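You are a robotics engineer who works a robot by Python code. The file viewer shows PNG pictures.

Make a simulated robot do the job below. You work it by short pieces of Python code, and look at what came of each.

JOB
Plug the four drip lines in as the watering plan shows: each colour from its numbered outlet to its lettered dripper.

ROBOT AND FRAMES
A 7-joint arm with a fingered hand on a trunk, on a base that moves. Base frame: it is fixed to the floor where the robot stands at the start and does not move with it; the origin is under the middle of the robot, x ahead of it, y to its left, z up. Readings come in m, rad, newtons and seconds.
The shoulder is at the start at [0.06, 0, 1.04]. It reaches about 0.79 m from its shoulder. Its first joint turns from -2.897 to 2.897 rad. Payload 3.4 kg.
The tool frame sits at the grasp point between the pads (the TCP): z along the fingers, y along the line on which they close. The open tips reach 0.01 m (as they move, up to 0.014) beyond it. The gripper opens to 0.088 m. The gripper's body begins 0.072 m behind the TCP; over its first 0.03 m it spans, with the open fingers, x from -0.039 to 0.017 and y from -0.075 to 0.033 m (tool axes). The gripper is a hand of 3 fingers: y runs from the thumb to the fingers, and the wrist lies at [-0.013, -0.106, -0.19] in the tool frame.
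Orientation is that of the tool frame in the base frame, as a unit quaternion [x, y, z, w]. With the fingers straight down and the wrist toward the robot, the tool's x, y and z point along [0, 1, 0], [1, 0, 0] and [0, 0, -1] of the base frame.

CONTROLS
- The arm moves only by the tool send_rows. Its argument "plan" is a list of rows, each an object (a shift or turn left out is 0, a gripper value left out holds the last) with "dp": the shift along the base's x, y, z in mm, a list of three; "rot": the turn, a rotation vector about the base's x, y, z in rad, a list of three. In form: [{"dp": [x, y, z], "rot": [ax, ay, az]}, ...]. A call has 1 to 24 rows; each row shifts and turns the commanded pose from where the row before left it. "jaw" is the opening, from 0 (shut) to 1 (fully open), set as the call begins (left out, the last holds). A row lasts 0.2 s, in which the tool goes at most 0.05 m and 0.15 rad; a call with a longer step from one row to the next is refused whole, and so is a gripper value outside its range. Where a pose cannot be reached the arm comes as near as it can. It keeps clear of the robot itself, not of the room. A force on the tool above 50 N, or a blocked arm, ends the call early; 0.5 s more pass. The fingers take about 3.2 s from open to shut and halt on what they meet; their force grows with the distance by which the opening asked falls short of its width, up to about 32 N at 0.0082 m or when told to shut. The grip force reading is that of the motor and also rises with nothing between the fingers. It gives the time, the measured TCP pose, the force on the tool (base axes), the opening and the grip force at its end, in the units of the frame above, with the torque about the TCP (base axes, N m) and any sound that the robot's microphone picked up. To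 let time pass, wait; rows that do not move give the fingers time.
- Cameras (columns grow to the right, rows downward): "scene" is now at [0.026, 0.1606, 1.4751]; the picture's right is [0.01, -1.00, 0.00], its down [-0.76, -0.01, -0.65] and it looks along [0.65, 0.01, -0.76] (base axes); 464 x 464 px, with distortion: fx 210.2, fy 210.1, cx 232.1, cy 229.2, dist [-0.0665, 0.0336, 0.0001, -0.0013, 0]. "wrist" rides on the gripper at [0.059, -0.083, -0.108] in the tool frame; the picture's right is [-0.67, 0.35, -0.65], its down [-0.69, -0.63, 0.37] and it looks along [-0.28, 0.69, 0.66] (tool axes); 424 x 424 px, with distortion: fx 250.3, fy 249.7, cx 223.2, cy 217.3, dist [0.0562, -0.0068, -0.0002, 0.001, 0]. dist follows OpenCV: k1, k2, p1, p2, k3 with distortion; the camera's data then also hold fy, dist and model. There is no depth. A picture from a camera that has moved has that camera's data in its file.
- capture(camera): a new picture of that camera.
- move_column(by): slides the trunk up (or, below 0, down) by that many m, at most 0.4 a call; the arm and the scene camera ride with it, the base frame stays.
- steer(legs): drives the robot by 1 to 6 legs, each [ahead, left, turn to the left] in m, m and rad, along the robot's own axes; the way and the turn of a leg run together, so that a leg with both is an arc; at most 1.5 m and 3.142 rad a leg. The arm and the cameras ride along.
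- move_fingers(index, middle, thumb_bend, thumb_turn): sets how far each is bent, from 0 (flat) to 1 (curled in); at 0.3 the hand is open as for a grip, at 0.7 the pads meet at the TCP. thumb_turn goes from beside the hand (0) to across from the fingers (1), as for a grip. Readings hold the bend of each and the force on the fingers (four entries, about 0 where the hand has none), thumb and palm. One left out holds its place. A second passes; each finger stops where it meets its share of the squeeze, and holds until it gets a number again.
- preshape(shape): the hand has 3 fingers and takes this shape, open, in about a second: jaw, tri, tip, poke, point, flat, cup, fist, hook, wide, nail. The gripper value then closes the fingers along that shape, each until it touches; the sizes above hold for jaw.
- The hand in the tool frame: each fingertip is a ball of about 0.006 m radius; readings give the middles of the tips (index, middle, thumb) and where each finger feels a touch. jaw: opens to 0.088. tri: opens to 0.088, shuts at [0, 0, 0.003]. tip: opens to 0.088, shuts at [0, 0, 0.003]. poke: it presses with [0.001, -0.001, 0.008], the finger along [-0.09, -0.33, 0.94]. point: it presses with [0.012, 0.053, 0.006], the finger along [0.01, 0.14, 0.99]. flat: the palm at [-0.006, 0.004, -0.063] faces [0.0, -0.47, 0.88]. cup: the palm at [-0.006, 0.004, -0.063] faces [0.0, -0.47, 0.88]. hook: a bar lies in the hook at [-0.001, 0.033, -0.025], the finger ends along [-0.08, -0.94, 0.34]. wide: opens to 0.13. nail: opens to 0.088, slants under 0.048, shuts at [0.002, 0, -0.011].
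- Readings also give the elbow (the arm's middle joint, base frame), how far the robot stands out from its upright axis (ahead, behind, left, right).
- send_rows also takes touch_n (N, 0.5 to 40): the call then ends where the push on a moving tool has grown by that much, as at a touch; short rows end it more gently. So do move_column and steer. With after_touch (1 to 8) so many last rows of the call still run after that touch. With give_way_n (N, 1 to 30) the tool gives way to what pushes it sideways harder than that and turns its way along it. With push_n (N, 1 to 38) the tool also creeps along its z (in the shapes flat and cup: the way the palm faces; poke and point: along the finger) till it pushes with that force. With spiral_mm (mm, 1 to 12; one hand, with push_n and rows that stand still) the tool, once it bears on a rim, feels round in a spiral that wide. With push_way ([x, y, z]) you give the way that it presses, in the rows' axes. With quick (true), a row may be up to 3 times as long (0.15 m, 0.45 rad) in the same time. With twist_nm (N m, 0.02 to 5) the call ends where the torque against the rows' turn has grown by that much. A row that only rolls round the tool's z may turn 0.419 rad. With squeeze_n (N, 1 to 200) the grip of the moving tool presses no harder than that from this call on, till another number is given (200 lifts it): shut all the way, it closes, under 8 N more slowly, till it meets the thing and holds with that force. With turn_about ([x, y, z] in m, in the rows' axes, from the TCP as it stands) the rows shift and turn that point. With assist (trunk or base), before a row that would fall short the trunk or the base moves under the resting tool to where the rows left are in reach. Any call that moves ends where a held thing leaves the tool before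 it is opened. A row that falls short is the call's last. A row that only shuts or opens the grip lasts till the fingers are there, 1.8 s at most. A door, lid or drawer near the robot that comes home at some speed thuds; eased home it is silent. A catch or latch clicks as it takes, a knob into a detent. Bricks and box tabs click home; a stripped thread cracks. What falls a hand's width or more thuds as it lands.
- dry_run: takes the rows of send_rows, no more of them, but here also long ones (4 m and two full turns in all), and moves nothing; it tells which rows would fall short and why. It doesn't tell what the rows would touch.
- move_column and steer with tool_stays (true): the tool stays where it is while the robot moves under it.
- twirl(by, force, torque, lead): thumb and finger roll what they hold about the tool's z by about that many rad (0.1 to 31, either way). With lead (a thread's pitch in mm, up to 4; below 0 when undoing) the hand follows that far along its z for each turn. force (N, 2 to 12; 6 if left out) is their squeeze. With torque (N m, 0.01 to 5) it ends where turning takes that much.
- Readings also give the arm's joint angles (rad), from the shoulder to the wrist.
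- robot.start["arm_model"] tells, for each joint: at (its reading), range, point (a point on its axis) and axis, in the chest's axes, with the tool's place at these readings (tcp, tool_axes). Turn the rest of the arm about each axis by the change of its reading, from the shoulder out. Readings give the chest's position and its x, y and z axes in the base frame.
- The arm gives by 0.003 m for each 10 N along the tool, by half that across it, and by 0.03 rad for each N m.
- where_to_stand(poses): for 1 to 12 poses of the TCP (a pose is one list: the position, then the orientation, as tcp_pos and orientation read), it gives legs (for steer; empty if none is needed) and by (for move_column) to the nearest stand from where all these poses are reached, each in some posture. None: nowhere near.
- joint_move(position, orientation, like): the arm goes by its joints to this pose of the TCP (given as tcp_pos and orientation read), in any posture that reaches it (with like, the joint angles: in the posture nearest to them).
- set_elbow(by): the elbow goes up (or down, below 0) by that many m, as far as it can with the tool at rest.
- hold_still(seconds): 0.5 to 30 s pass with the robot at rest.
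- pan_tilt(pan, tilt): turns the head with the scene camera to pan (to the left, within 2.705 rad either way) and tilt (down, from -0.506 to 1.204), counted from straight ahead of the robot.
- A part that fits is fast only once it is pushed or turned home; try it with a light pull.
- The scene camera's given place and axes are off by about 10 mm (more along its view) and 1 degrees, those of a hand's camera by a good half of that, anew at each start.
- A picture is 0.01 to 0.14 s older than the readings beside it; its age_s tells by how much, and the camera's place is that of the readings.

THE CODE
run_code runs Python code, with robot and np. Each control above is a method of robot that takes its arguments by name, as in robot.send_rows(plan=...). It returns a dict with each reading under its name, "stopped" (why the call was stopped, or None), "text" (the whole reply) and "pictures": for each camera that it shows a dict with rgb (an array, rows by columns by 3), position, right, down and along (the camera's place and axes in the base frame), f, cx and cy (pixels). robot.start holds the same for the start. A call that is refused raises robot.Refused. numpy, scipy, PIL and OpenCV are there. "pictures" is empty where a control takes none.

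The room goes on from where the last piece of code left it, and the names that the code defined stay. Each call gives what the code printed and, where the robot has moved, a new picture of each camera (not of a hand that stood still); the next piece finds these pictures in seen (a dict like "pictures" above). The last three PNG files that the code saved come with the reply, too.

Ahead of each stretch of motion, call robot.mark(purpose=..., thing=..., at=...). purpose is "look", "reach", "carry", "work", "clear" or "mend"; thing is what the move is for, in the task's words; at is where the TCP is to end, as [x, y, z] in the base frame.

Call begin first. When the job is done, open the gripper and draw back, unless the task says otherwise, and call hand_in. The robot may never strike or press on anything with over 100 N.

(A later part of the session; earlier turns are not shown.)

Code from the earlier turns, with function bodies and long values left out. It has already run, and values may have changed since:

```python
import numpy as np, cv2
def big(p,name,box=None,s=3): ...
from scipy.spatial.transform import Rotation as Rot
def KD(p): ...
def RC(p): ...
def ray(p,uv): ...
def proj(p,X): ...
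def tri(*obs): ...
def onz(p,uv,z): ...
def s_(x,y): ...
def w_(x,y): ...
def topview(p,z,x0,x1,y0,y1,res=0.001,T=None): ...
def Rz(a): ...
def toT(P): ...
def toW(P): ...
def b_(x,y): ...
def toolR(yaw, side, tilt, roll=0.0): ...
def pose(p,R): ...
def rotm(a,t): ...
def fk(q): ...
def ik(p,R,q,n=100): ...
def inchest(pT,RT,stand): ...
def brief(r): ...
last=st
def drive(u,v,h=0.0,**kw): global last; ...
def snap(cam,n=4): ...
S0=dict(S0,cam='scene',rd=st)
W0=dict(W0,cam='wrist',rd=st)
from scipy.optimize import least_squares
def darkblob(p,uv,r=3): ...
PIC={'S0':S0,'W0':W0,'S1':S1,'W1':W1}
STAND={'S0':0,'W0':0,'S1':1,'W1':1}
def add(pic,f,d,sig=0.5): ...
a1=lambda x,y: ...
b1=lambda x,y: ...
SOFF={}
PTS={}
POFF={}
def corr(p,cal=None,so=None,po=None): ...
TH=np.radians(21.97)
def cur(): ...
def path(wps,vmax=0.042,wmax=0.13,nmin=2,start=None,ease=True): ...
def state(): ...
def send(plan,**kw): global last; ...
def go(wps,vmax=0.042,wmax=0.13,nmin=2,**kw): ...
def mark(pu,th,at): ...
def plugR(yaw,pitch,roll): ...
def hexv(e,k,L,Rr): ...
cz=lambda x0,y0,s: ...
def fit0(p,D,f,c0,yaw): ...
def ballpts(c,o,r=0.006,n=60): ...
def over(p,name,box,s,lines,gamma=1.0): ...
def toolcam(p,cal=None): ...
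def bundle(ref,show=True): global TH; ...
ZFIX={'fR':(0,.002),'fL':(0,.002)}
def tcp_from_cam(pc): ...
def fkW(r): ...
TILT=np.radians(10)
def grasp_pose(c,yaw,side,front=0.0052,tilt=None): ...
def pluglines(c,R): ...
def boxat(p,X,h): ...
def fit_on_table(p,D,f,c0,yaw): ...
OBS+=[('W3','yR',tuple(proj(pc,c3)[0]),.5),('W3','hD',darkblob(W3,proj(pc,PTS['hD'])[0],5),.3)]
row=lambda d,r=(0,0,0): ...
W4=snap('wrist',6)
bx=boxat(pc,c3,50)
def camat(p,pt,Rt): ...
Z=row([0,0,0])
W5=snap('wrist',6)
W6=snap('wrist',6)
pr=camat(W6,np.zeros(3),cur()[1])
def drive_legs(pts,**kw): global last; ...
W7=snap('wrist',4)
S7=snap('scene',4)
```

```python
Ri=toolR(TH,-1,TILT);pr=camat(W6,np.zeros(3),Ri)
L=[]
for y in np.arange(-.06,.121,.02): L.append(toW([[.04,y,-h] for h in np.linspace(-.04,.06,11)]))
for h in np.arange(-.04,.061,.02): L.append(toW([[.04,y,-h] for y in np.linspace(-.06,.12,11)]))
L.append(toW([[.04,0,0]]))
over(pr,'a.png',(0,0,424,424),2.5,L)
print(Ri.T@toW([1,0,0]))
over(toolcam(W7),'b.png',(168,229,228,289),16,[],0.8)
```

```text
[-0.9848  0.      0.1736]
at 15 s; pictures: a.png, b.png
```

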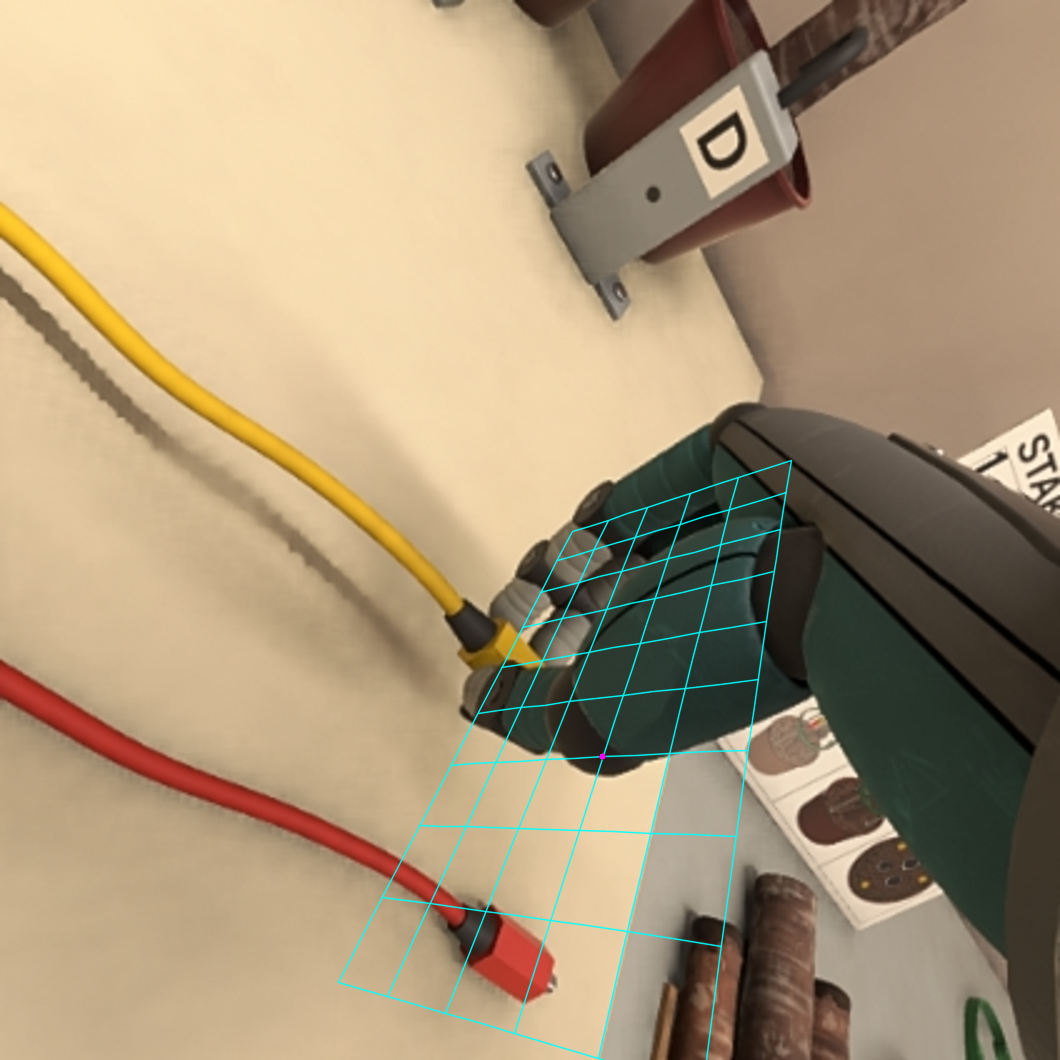

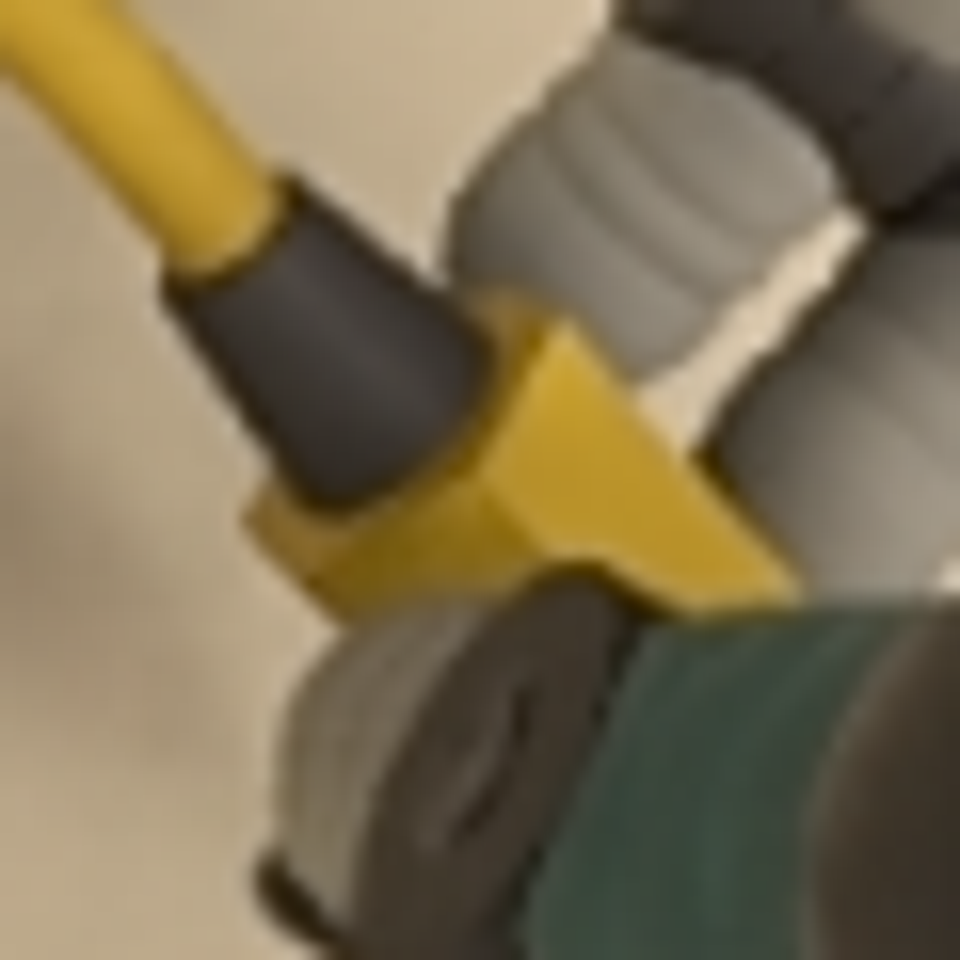

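```python
hC=toT(PTS['hC'])
wps=[(toW([.835,-.165,.876]),toolR(TH-np.radians(35),-1,TILT)),(toW(hC+[-.06,0,.005]),Ri)]
pl=path(wps,vmax=0.025,wmax=0.13);print(len(pl),robot.dry_run(plan=pl)['text'])
mark('carry','yellow drip line, to dripper C',toW(hC+[-.016,0,.005]))
send(pl,jaw=0.0,squeeze_n=25)
W8=snap('wrist',6);S8=snap('scene',4);big(S8,'a.png',(30,110,410,390),3);big(W8,'c.png',None,2.5)
over(toolcam(W8),'b.png',(168,229,228,289),16,[],0.8)
```

```text
15 every row is in reach
fingertips at the last pose, as now bent (base frame): [[0.818, 0.274, 0.871], [0.83, 0.279, 0.873], [0.83, 0.255, 0.873]]
stopped: None | t 18.6 tcpT [ 0.8642 -0.0506  0.8743] F [-0.5 -0.7 -0.1] M [-0.    0.04  0.02] w 0.0096 g 4.6
  q [0.834, 1.155, 1.094, 1.251, -0.325, 1.072, -1.662] elbowT [ 0.5424 -0.1989  1.1307] chestT [ 0.2963 -0.039   1.0384] ff [2.9, 1.1, 0.1, 0.0, 4.0, 0.0] tips [[0.0052, 0.0107, 0.0041], [-0.0091, 0.0108, 0.0034], [0.0, -0.0111, 0.0022]]
   ['touch: [[0.005, 0.0067, 0.0053], [-0.0093, 0.0072, 0.0059], [-0.0007, -0.007, 0.0051]]', "joints allow a turn about the tool's z of: [1.92, -0.873]"]
at 19 s; pictures: scene, wrist, a.png, c.png, b.png
```

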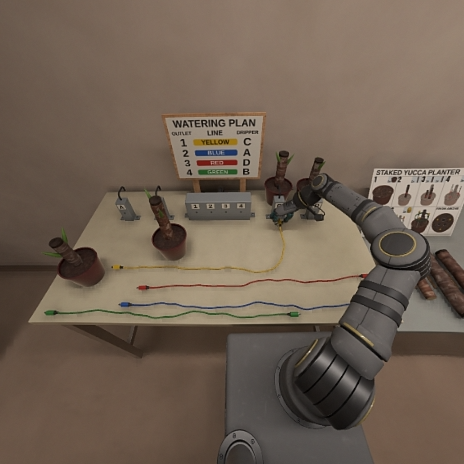

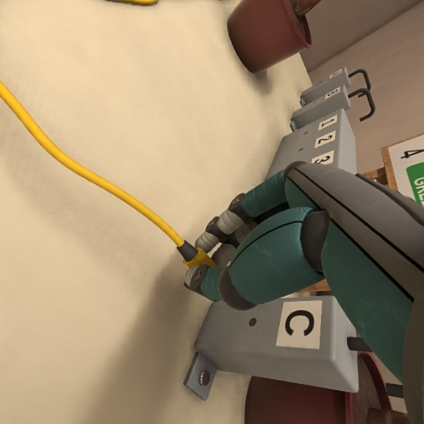

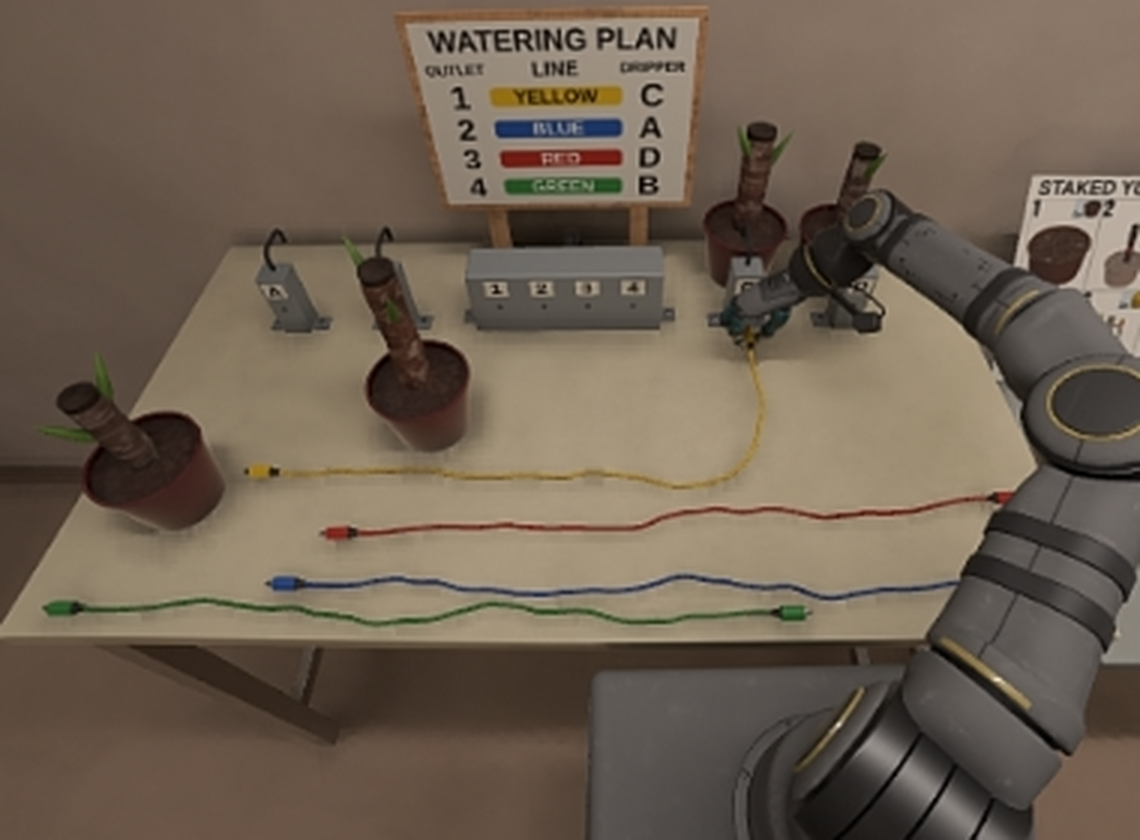

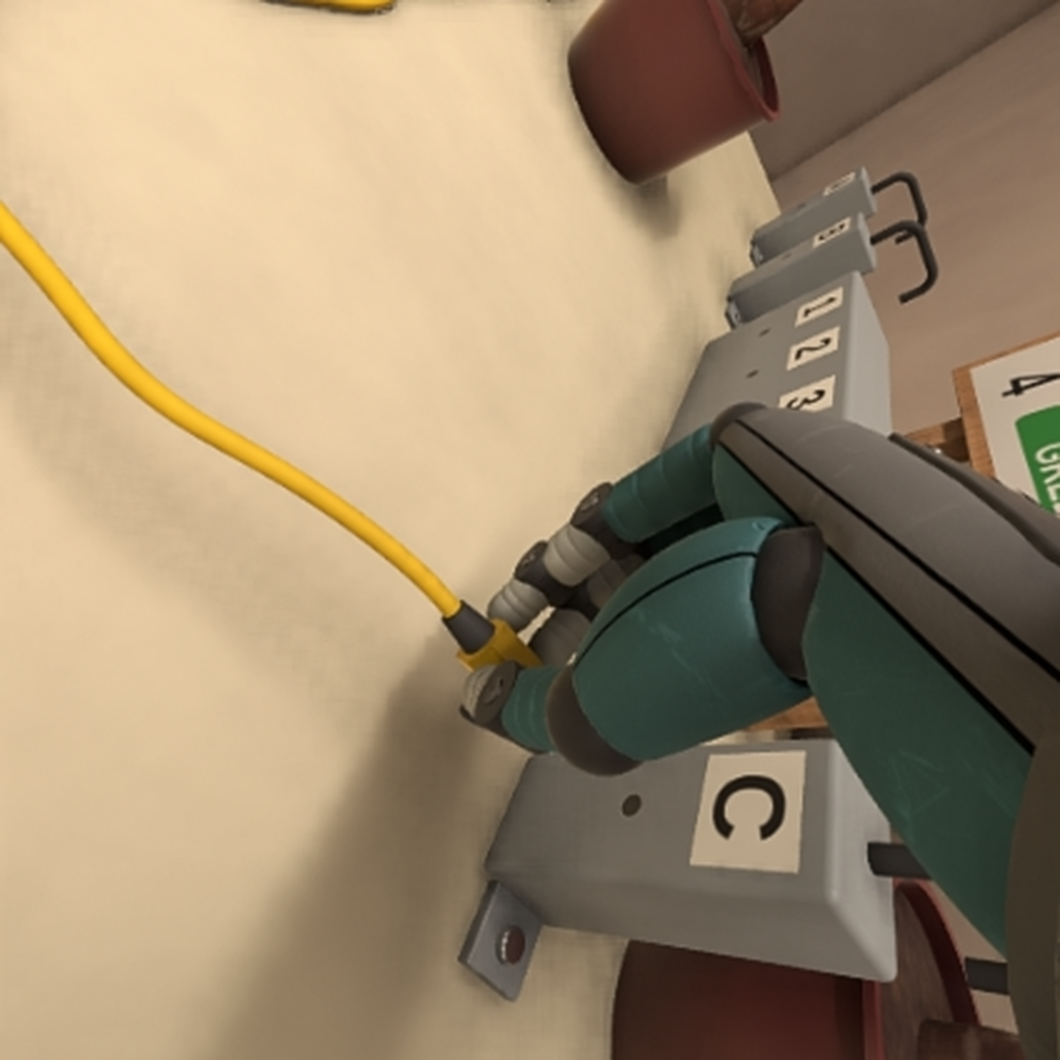

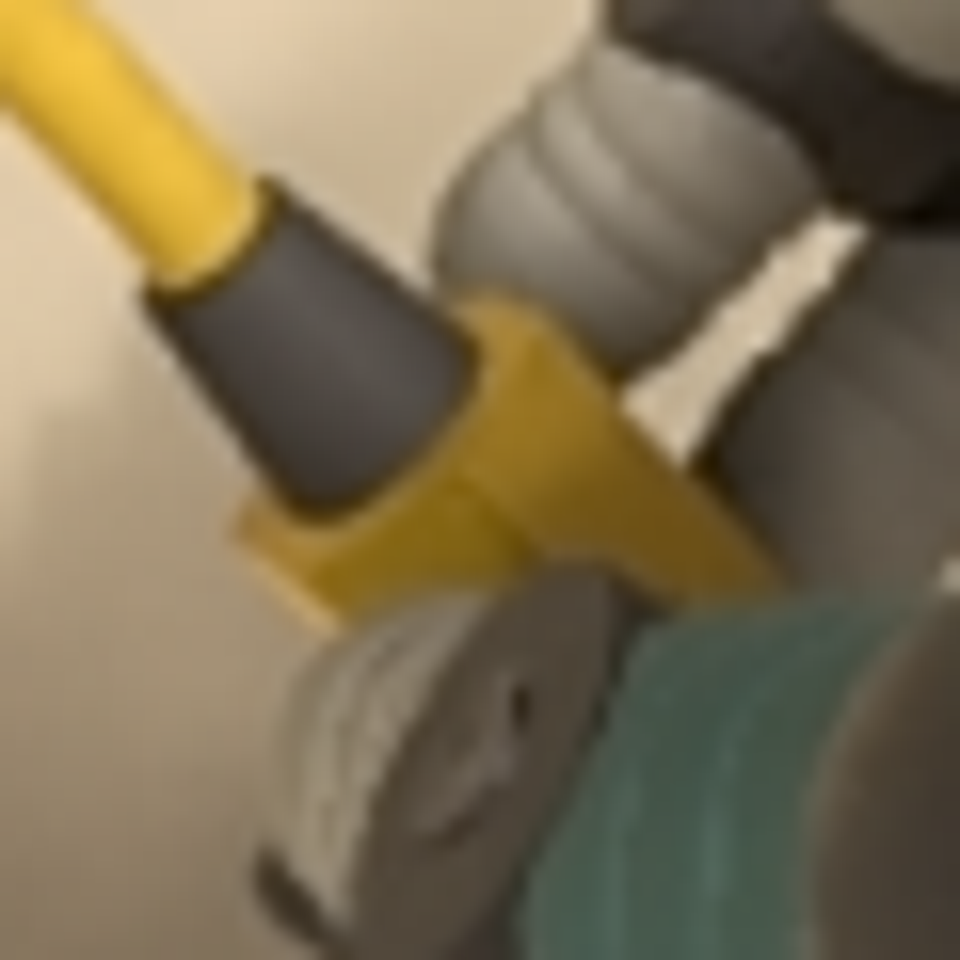

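```python
def reg(name,p,s): PIC[name]=p;STAND[name]=s
def addholes(name,ks,guess=None):
    p=PIC[name];pc=corr(p,so=SOFF.get(STAND[name]))
    for k in ks:
        uv0=proj(pc,PTS[k])[0] if not guess or k not in guess else np.array(guess[k],float)
        D=np.linalg.norm(PTS[k]-pc['position']);r=max(2,int(round(p['f']*.0055/D)))
        g=np.asarray(p['rgb'],float).mean(2);dg=cv2.GaussianBlur(g,(0,0),r/3)-cv2.medianBlur(g.astype(np.uint8),2*r+3)
        w=max(2,r//2+1);x,y=np.round(uv0).astype(int);sub=dg[y-w:y+w+1,x-w:x+w+1];j,i=np.unravel_index(sub.argmin(),sub.shape)
        uv=darkblob(p,(x-w+i,y-w+j),r);print(name,k,np.round(uv,1),(uv-proj(pc,PTS[k])[0]).round(1),sub.min().round(0),end=' | ')
        OBS.append((name,k,uv,.3))
    print()
reg('W6',W6,1);reg('W7',W7,2);reg('W8',W8,2);reg('S7',S7,2)
addholes('W6',['hD']);addholes('W7',['hD'],{'hD':(264.5,159.5)});addholes('W8',['hC','h1','h2'],{'hC':(252,321.5),'h1':(305,132.3),'h2':(300.5,149)})
addholes('S7',['h1','h2','h3','h4','hC','hD','hA'])
f=cz(130,110,4);OBS+=[('S7','Btop',f(101,360),.5),('S7','Ctop',f(617,176),.5),('S7','Dtop',f(756,201),.5),('S7','rL',f(49,711),.5),('S7','gR',f(658,816),.5),('S7','sBR',f(522,281),.6),('S7','sTR',f(546,8),.6)]
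ZFIX['yR']=(0.8278,0.0007)
bundle(2,['hC','hD','h1','h4','hA','hB','Btop','Ctop','Dtop','rR'])
pr=camat(W4,np.zeros(3),Rot.from_quat(W4['rd']['orientation']).as_matrix())
D={(-1,3):(310,447),(-1,2):(412,385),(-1,1):(462,290),(-1,0):(415,264),(-1,4):(264,413),(1,1):(687,558)}
c4,yw=fit_on_table(pr,D,cz(158,217,10),np.array([0,0,-.00475]),TH-1.57)
for l in (.019,.020,.021,.022): print(l,(proj(pr,c4-plugR(yw,0,0)[:,0]*l)[0]+.5-[158,217])*10)
```

```text
W6 hD [260.8  77.1] [-0.6  0.9] -74.0 | 
W7 hD [264.5 159.5] [-0.   0.8] -50.0 | 
W8 hC [252.1 321.6] [0.1 3.2] -38.0 | W8 h1 [305.5 132.4] [0.3 1.5] -18.0 | W8 h2 [300.5 149.1] [0.3 1.5] -26.0 | 
S7 h1 [196.3 211.9] [ 0.3 -0.4] -15.0 | S7 h2 [210.8 211.7] [ 0.1 -0.4] -16.0 | S7 h3 [225.5 211.5] [-0.  -0.5] -13.0 | S7 h4 [240.5 211.5] [ 0.1 -0.4] -11.0 | S7 hC [277.5 211.5] [ 0.1 -0.1] -14.0 | S7 hD [314.1 211.3] [-0. -0.] -16.0 | S7 hA [124.4 212.6] [ 0.1 -0.5] -11.0 | 
W7 rms 0.02 [ 0.1  0.   0.1 -0.  -0.4  0. ] []
W8 rms 0.02 [-0.   0.  -0.1 -0.2  0.1 -0.1] []
S7 rms 0.33 [-0.2 -0.1 -0.1 -0.3  0.   0.2] [('sBR', array([-0.8, -1.3]))]
tips [[0.3, 0.1], [0.7, -0.7], [-0.2, 0.6], [0.2, 2.2], [-1.0, -1.0], [-2.1, -0.4]]
cal {'scene': array([-3.4,  2.1,  3.2, -7.5, -1.4, 19.6]), 'wrist': array([ 6.6,  0.6, -2.8, -6.3, 11.4,  7.7])} [0.4 0.5 1.  2.2 2.  2.9] TH 21.01 {0: array([-0.3, -0.5, -0.6]), 1: array([ 0.3,  0.3, -0.8]), 2: array([0., 0., 0.])}
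hC [ 0.9271 -0.0492  0.869 ] [1. 1. 1.]
hD [ 0.927  -0.1995  0.8689] [1.5 0.9 1. ]
h1 [0.927  0.2805 0.8689] [1.3 1.2 1. ]
h4 [0.927  0.1008 0.8689] [1.1 1.1 1. ]
hA [0.9271 0.5789 0.869 ] [2.2 2.  1. ]
hB [0.927  0.4297 0.8689] [1.8 1.5 1. ]
Btop [0.7748 0.3533 1.0729] [5.9 5.8 5.3]
Ctop [ 1.0384 -0.0601  1.0613] [16.9  3.4  8.6]
Dtop [ 1.0388 -0.1987  1.0361] [17.5  1.8  8.9]
rR [ 0.6564 -0.3207  0.8279] [1.8 1.3 0.8]
plugT [ 0.0018 -0.0044 -0.0047] yaw -90.8 scale 1.012 rms 0.23
0.019 [293.4686 272.0567]
0.02 [283.221  260.1343]
0.021 [272.9161 248.1481]
0.022 [262.5533 236.0973]
at 19 s; pictures: none, as the robot has not moved
```

```python
LP,RP=0.024,0.0075
def fit_held(p,side,f,V,E,boot=None,tip=None,roll0=0.0,y0=0.0,box=None,s=16):
    t=toolcam(p);B=toolR(0,side,TILT).T
    def un(x): return x[:3],B@plugR(*x[3:6])
    def res(x):
        c,R=un(x);r=[]
        if V: r.append((proj(t,[c+R@hexv(e,k,LP,RP) for e,k in V])-[f(*v) for v in V.values()]).ravel()/.5)
        for k,uv in E:
            a,b=proj(t,[c+R@hexv(e,k,LP,RP) for e in(-1,1)]);d=(b-a)/np.linalg.norm(b-a);w=np.array(f(*uv))-a;r.append([(d[0]*w[1]-d[1]*w[0])/.3])
        if boot: r.append((proj(t,c-R[:,0]*.022)[0]-f(*boot))/.35)
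        if tip: r.append((proj(t,c+R[:,0]*.022)[0]-f(*tip))/.5)
        r.append([(c[1]-y0)/.0003,x[3]/.025]);return np.concatenate(r)
    sol=least_squares(res,[side*.003,0,.005,0,0,roll0],x_scale=[.01]*3+[1]*3,loss='soft_l1');c,R=un(sol.x)
    print('held: c',(c*1000).round(1),'yaw,pitch,roll',np.degrees(sol.x[3:]).round(1),'res',sol.fun.round(1))
    if box: over(t,'b.png',box,s,pluglines(c,R)+[np.array([c-R[:,0]*.022])],0.8)
    return c,R
f=cz(168,229,16)
cP,RP_=fit_held(W8,-1,f,{(-1,4):(228,538),(-1,3):(308,580),(-1,2):(462,470),(-1,1):(535,325),(-1,0):(478,287)},[(1,(790,585)),(1,(622,402)),(4,(328,636)),(2,(542,552))],boot=(203,232),box=(168,229,228,289))
def hole_rel(name,k):
    p=PIC[name];pc=corr(p,so=SOFF[STAND[name]],po=POFF[name]);pt,Rt=tcp_from_cam(pc);return PTS[k]-pt,Rt
hr,Rt=hole_rel('W8','hC');print('hole from tcp',toT(hr),'pin tip from tcp',toT(Rt@(cP+RP_[:,0]*.022)),'axis',toT(Rt@RP_[:,0]))
print(Rot.from_matrix(Rt@Ri.T).as_rotvec(),Rot.from_matrix(cur()[1]@Ri.T).as_rotvec())
pc=corr(W8,po=POFF['W8'])
def circ(c,r): return toW([toT(c)+[0,r*np.cos(a),r*np.sin(a)] for a in np.linspace(0,6.284,40)])
def onu(p,uv,u):
    o,d=ray(p,uv);o=toT(o);d=toT(d);return o+d*(u-o[0])/d[0]
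over(pc,'a.png',(235,290,335,360),12,[circ(PTS['hC'],.003)])
for uv in ((706,754),(691,864),(798,873),(805,751)): print(onu(pc,cz(0,0,2.5)(*uv),toT(PTS['hC'])[0])-toT(PTS['hC']))
```

```text
held: c [-4. -0.  6.] yaw,pitch,roll [-0.6 -3.8 -0.5] res [ 0.1 -0.2 -1.5  0.1 -0.3 -0.4  1.1 -1.  -1.3 -0.3  0.1  0.  -0.  -0.2  1.2  2.2 -0.1 -0.4]
hole from tcp [ 0.062   0.0001 -0.0044] pin tip from tcp [ 0.0269 -0.0002 -0.0038] axis [ 0.9978 -0.007   0.0657]
[-0.0014 -0.0002 -0.0005] [-0.0026  0.0029 -0.0004]
[0.     0.0154 0.02  ]
[ 0.     -0.0149  0.0216]
[ 0.     -0.015   0.0474]
[0.     0.0152 0.0472]
at 19 s; pictures: b.png, a.png
```

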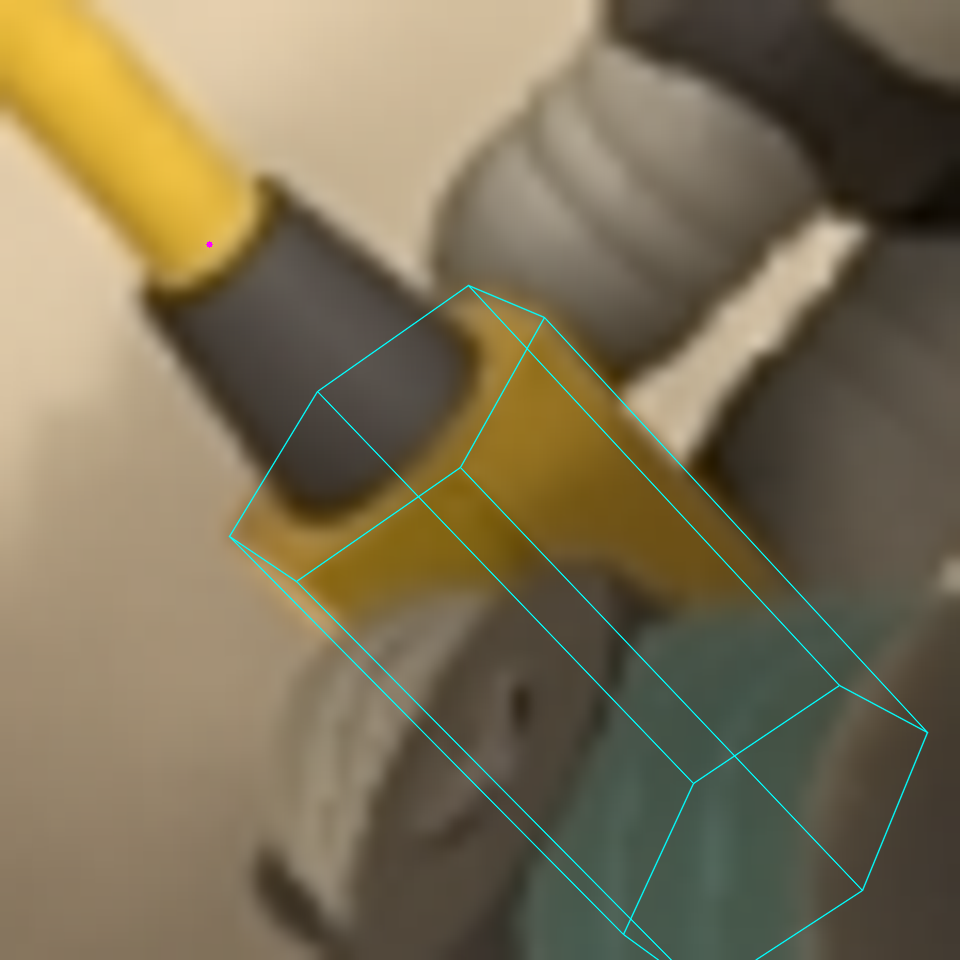

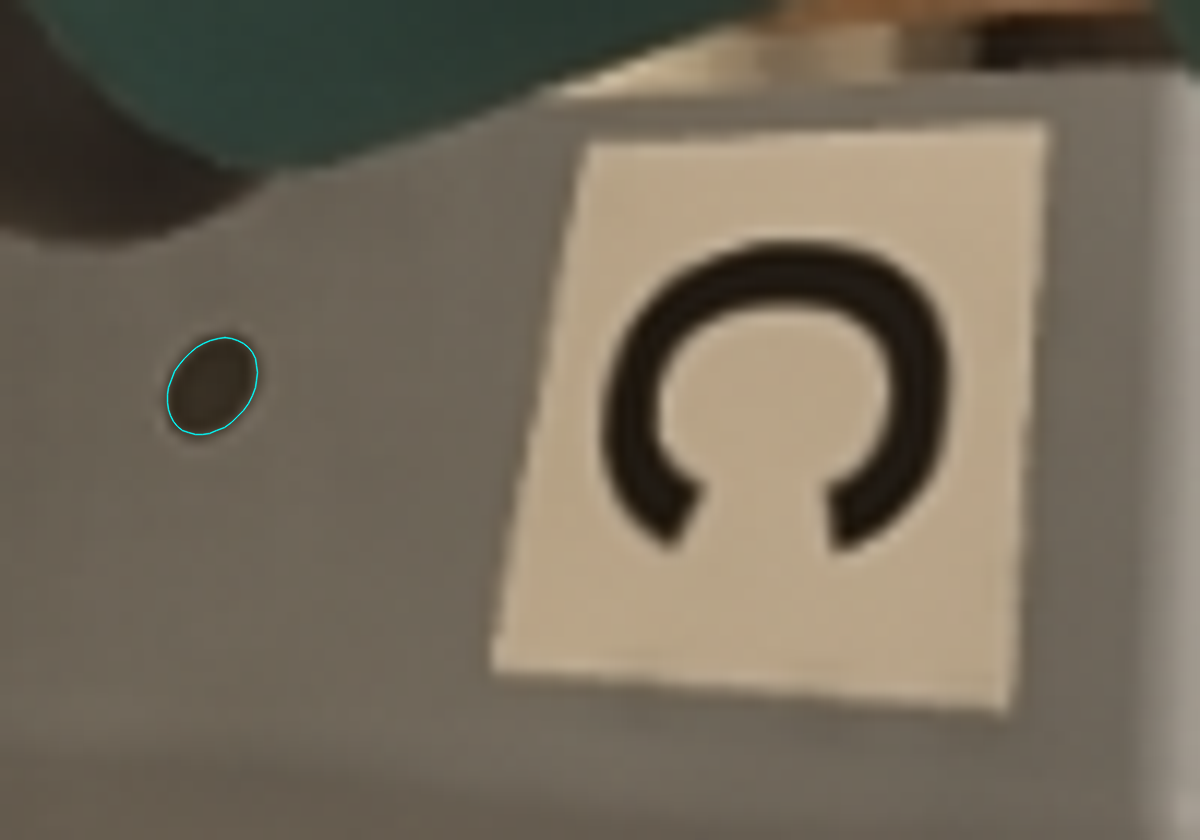

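```python
U=lambda: toW([1,0,0])
def align(hr,Rt,c,Rp,gain=0.8):
    a=Rt@Rp[:,0];w=np.cross(a,U());w=w*np.arcsin(np.linalg.norm(w))/np.linalg.norm(w)*gain
    Rn=Rot.from_rotvec(w).as_matrix()@Rt
    return hr-Rn@(c+Rp[:,0]*.022),w      # TCP shift that puts the pin's tip at the mouth
def feed(d,w,depth=0.010,gap=0.003):
    du=d@U();lat=d-du*U();n=max(2,int(np.ceil((du-gap)/.0048)));m=max(1,n-2)
    pl=[row(U()*(du-gap)/n+(lat/m if i<m else 0),w/m if i<m else (0,0,0)) for i in range(n)]
    k=min(24-n,int(round((gap+depth)/.001)));return pl+[row(U()*(gap+depth)/k)]*k
d,w=align(hr,Rt,cP,RP_);print(toT(d),toT(w))
p0=PTS['hC']-hr;mouth=p0+d
mark('work','yellow drip line, into dripper C',mouth+U()*.01)
send(feed(d,w),touch_n=2.5)
W9=snap('wrist',6);print('depth',toT(cur()[0]-mouth),toT(tcp_from_cam(corr(W9))[0]-mouth))
over(corr(W9),'a.png',(150,210,350,390),6,[circ(PTS['hC'],.003)],0.8);over(toolcam(W9),'b.png',(168,229,228,289),16,pluglines(cP,RP_),0.8)
```

```text
[0.0354 0.0001 0.0008] [-0.      0.0526  0.0056]
stopped: stopped in row 14: the held thing left the tool; the commanded pose is now the measured one | t 21.7 tcpT [ 0.9047 -0.0475  0.8765] F [0.5 0.9 0.3] M [-0.    0.02 -0.01] w 0.0 g 3.1
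  q [0.597, 1.283, 1.042, 0.819, -0.333, 1.29, -1.669] elbowT [ 0.5811 -0.155   1.0973] chestT [ 0.2966 -0.0381  1.0384] ff [0.1, 0.0, 0.0, 0.0, 0.0, 0.0] tips [[0.0055, 0.0062, 0.0031], [-0.0086, 0.0071, 0.0027], [-0.0003, -0.0054, 0.003]]
   ["joints allow a turn about the tool's z of: [3.665, -0.175]", 'stopped in row 14: the held thing left the tool; the commanded pose is now the measured one']
depth [0.0043 0.0017 0.0023] [0.0046 0.0005 0.0013]
at 22 s; pictures: scene, wrist, a.png, b.png
```

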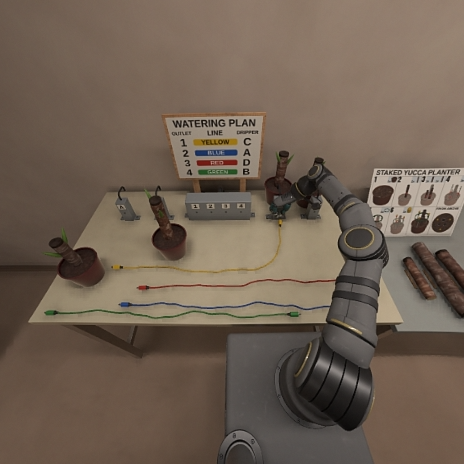

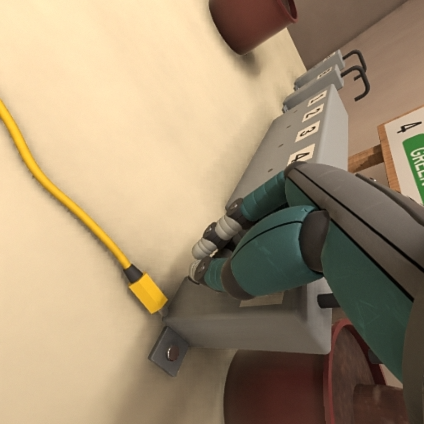

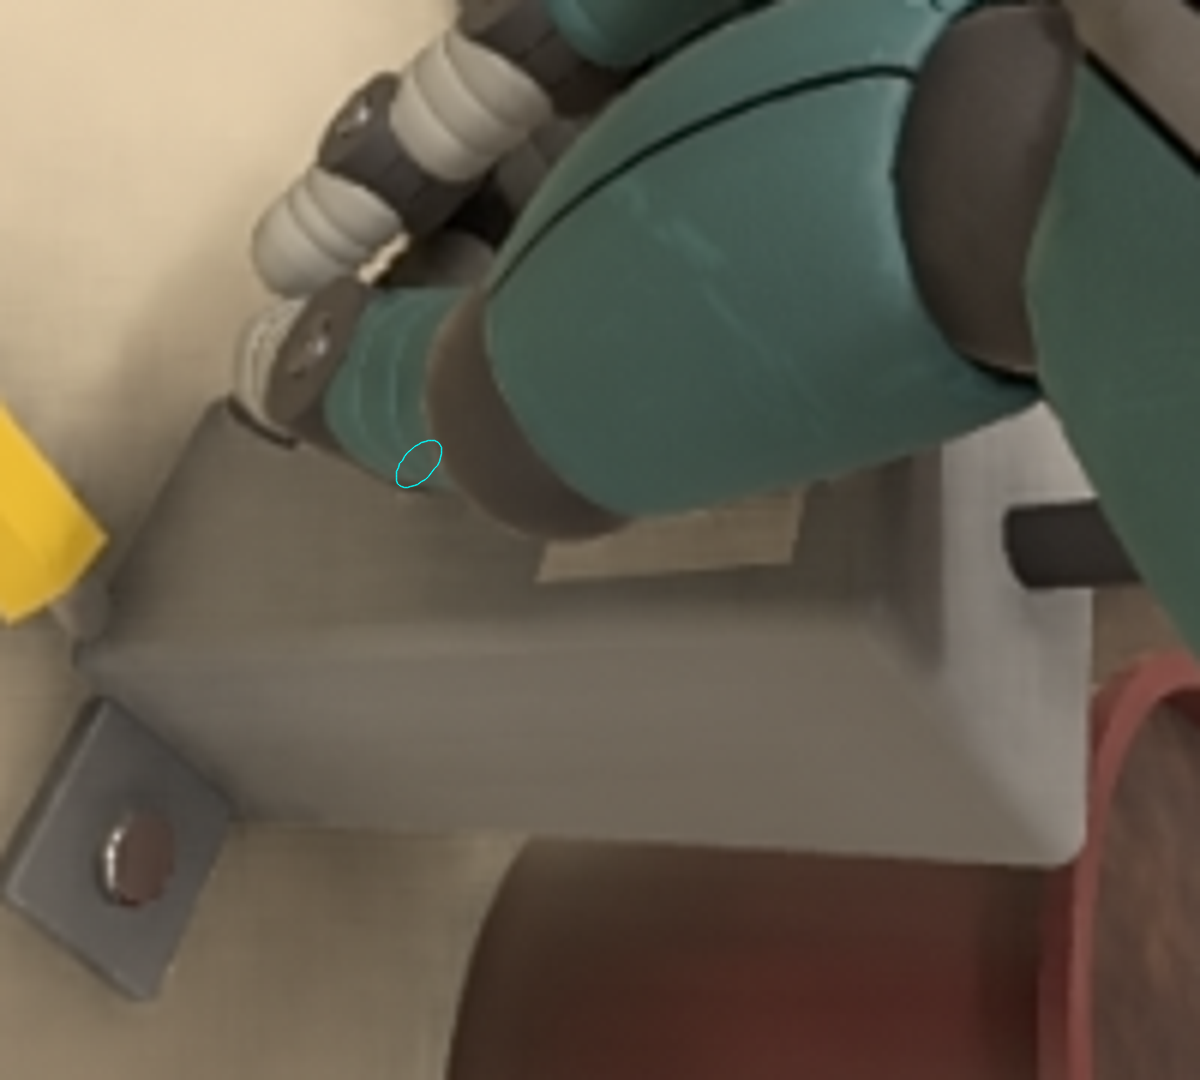

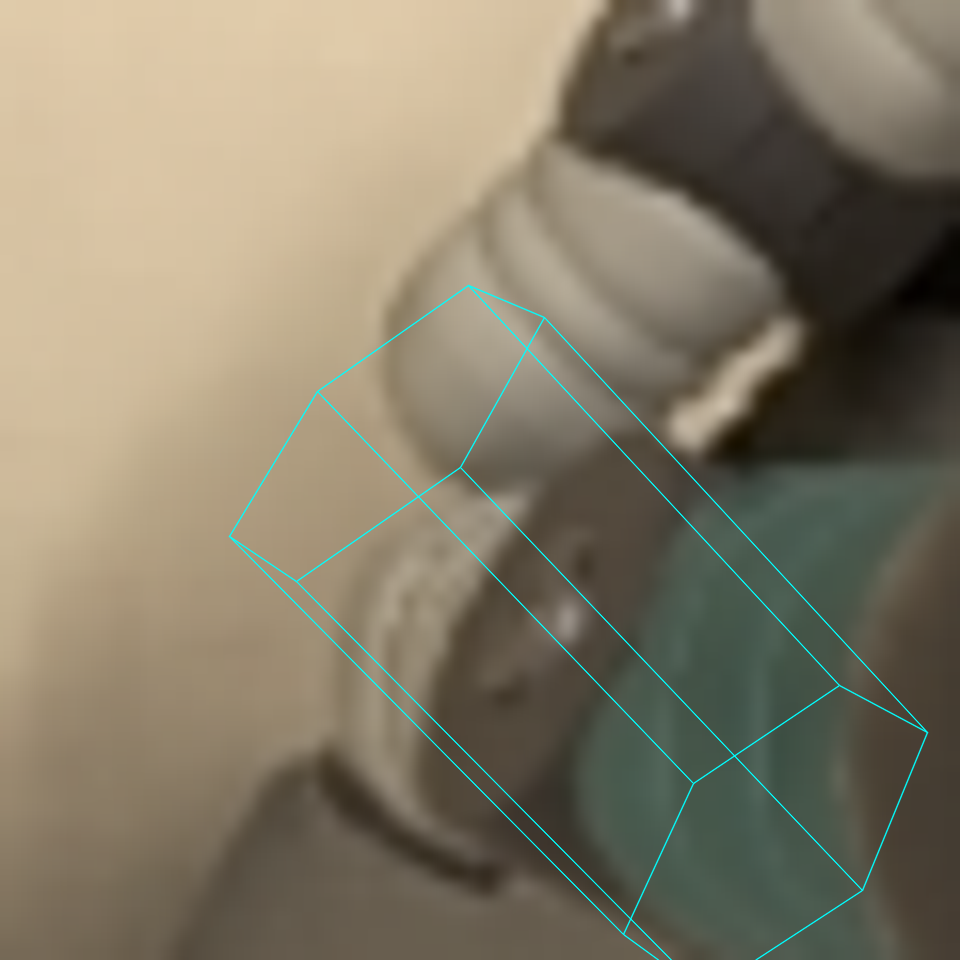

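```python
over(corr(W9),'a.png',(110,250,190,330),12,[],0.9)
S9=snap('scene',4);big(S9,'b.png',(240,160,340,260),10)
```

```text
at 22 s; pictures: a.png, b.png
```

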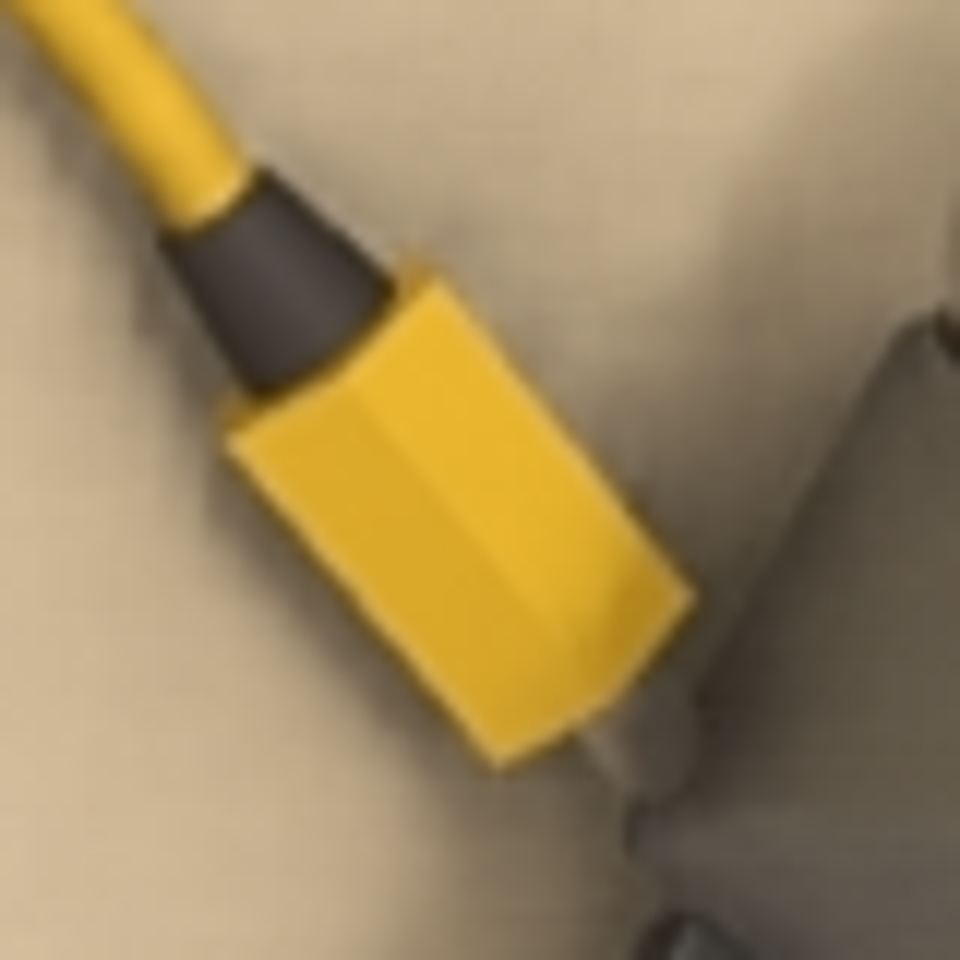

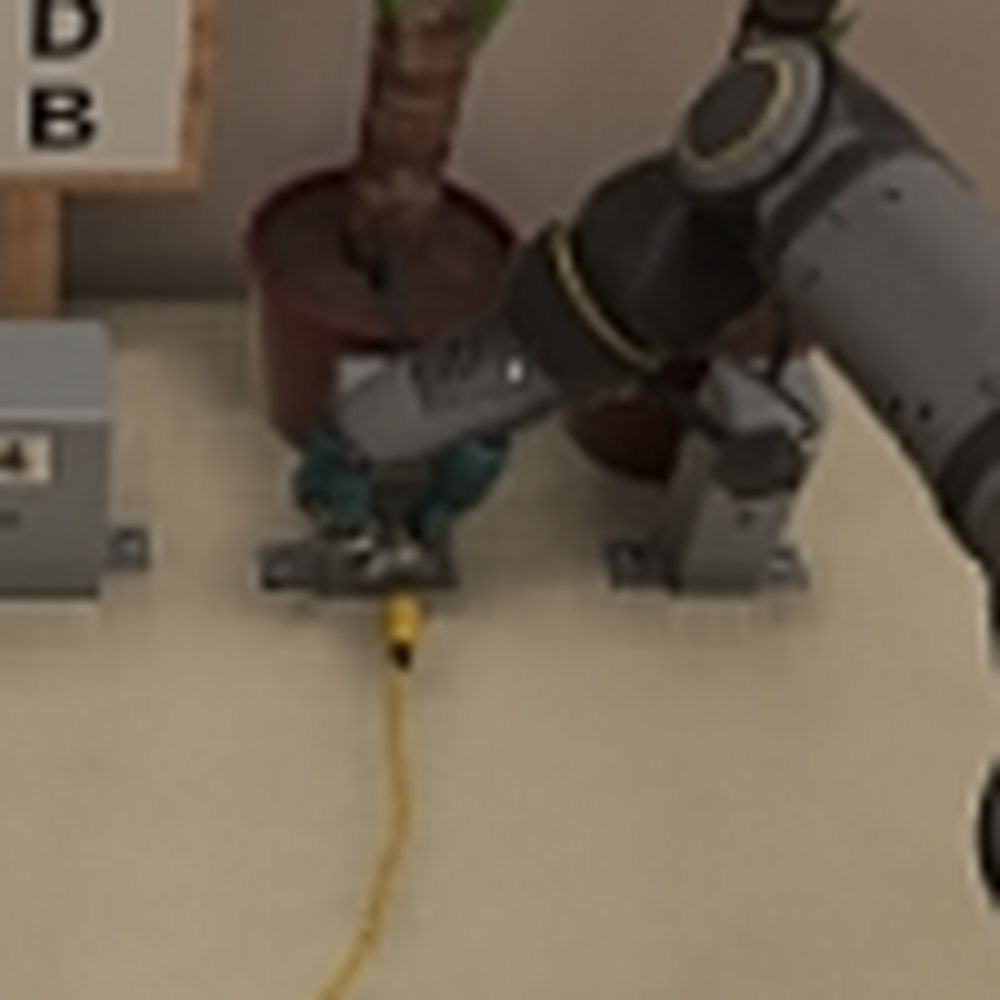

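```python
ZT=0.8213;ZP=ZT+0.0065
D={(-1,3):(222,441),(-1,2):(345,383),(-1,1):(437,272),(1,3):(497,775),(1,2):(605,705),(1,1):(700,597)}
cy,yw=fit_on_table(corr(W9),D,cz(110,250,12),np.r_[cur()[0][:2],ZP],TH)
mark('mend','yellow drip line, dropped plug',cy)
last=robot.preshape(shape='nail');state()
p,R=cur();Rn=toolR(yw,-1,np.radians(14))
send(path([(np.r_[cy[:2],0.862]-0.003*U(),Rn)],vmax=.005,nmin=6)+[Z]*3,jaw=0.29)
print(last['bend'],last['shape'])
W10=snap('wrist',6);over(toolcam(W10),'a.png',(120,160,340,350),5,[ballpts(np.array(c),toolcam(W10)['position']) for c in last['fingertips']],0.8)
S10=snap('scene',4);big(S10,'b.png',(250,180,320,250),14)
```

```text
plugT [ 0.9056 -0.0635  0.8278] yaw -9.0 scale 1.006 rms 0.36
stopped: None | t 22.6 tcpT [ 0.9049 -0.0474  0.876 ] F [-0.5 -0.1 -0.2] M [0.03 0.01 0.  ] w 0.0777 g 0.1
  q [0.597, 1.283, 1.042, 0.819, -0.333, 1.29, -1.669] elbowT [ 0.5811 -0.155   1.0973] chestT [ 0.2966 -0.0381  1.0384] ff [0.0, 0.0, 0.0, 0.1, 0.1, 0.0] tips [[0.0004, 0.0474, 0.0024], [-0.0074, -0.0042, -0.039], [-0.0002, -0.0476, 0.002]]
stopped: None | t 24.6 tcpT [ 0.9019 -0.0639  0.8615] F [0.5 0.2 0.3] M [0.01 0.02 0.02] w 0.0253 g 0.0
  q [0.805, 1.189, 1.051, 1.19, -0.328, 0.929, -1.614] elbowT [ 0.5477 -0.1952  1.1192] chestT [ 0.2964 -0.0381  1.0384] ff [0.0, 0.1, 0.0, 0.0, 0.0, 0.0] tips [[0.0025, 0.019, -0.0103], [-0.0078, -0.0034, -0.0397], [0.001, -0.0185, -0.0106]]
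   ['mean force: [0.16, 0.1, 0.28]', "joints allow a turn about the tool's z of: [1.745, -0.698]"]
[0.7, 0.93, 0.5, 1.0] nail
at 25 s; pictures: scene, wrist, a.png, b.png
```

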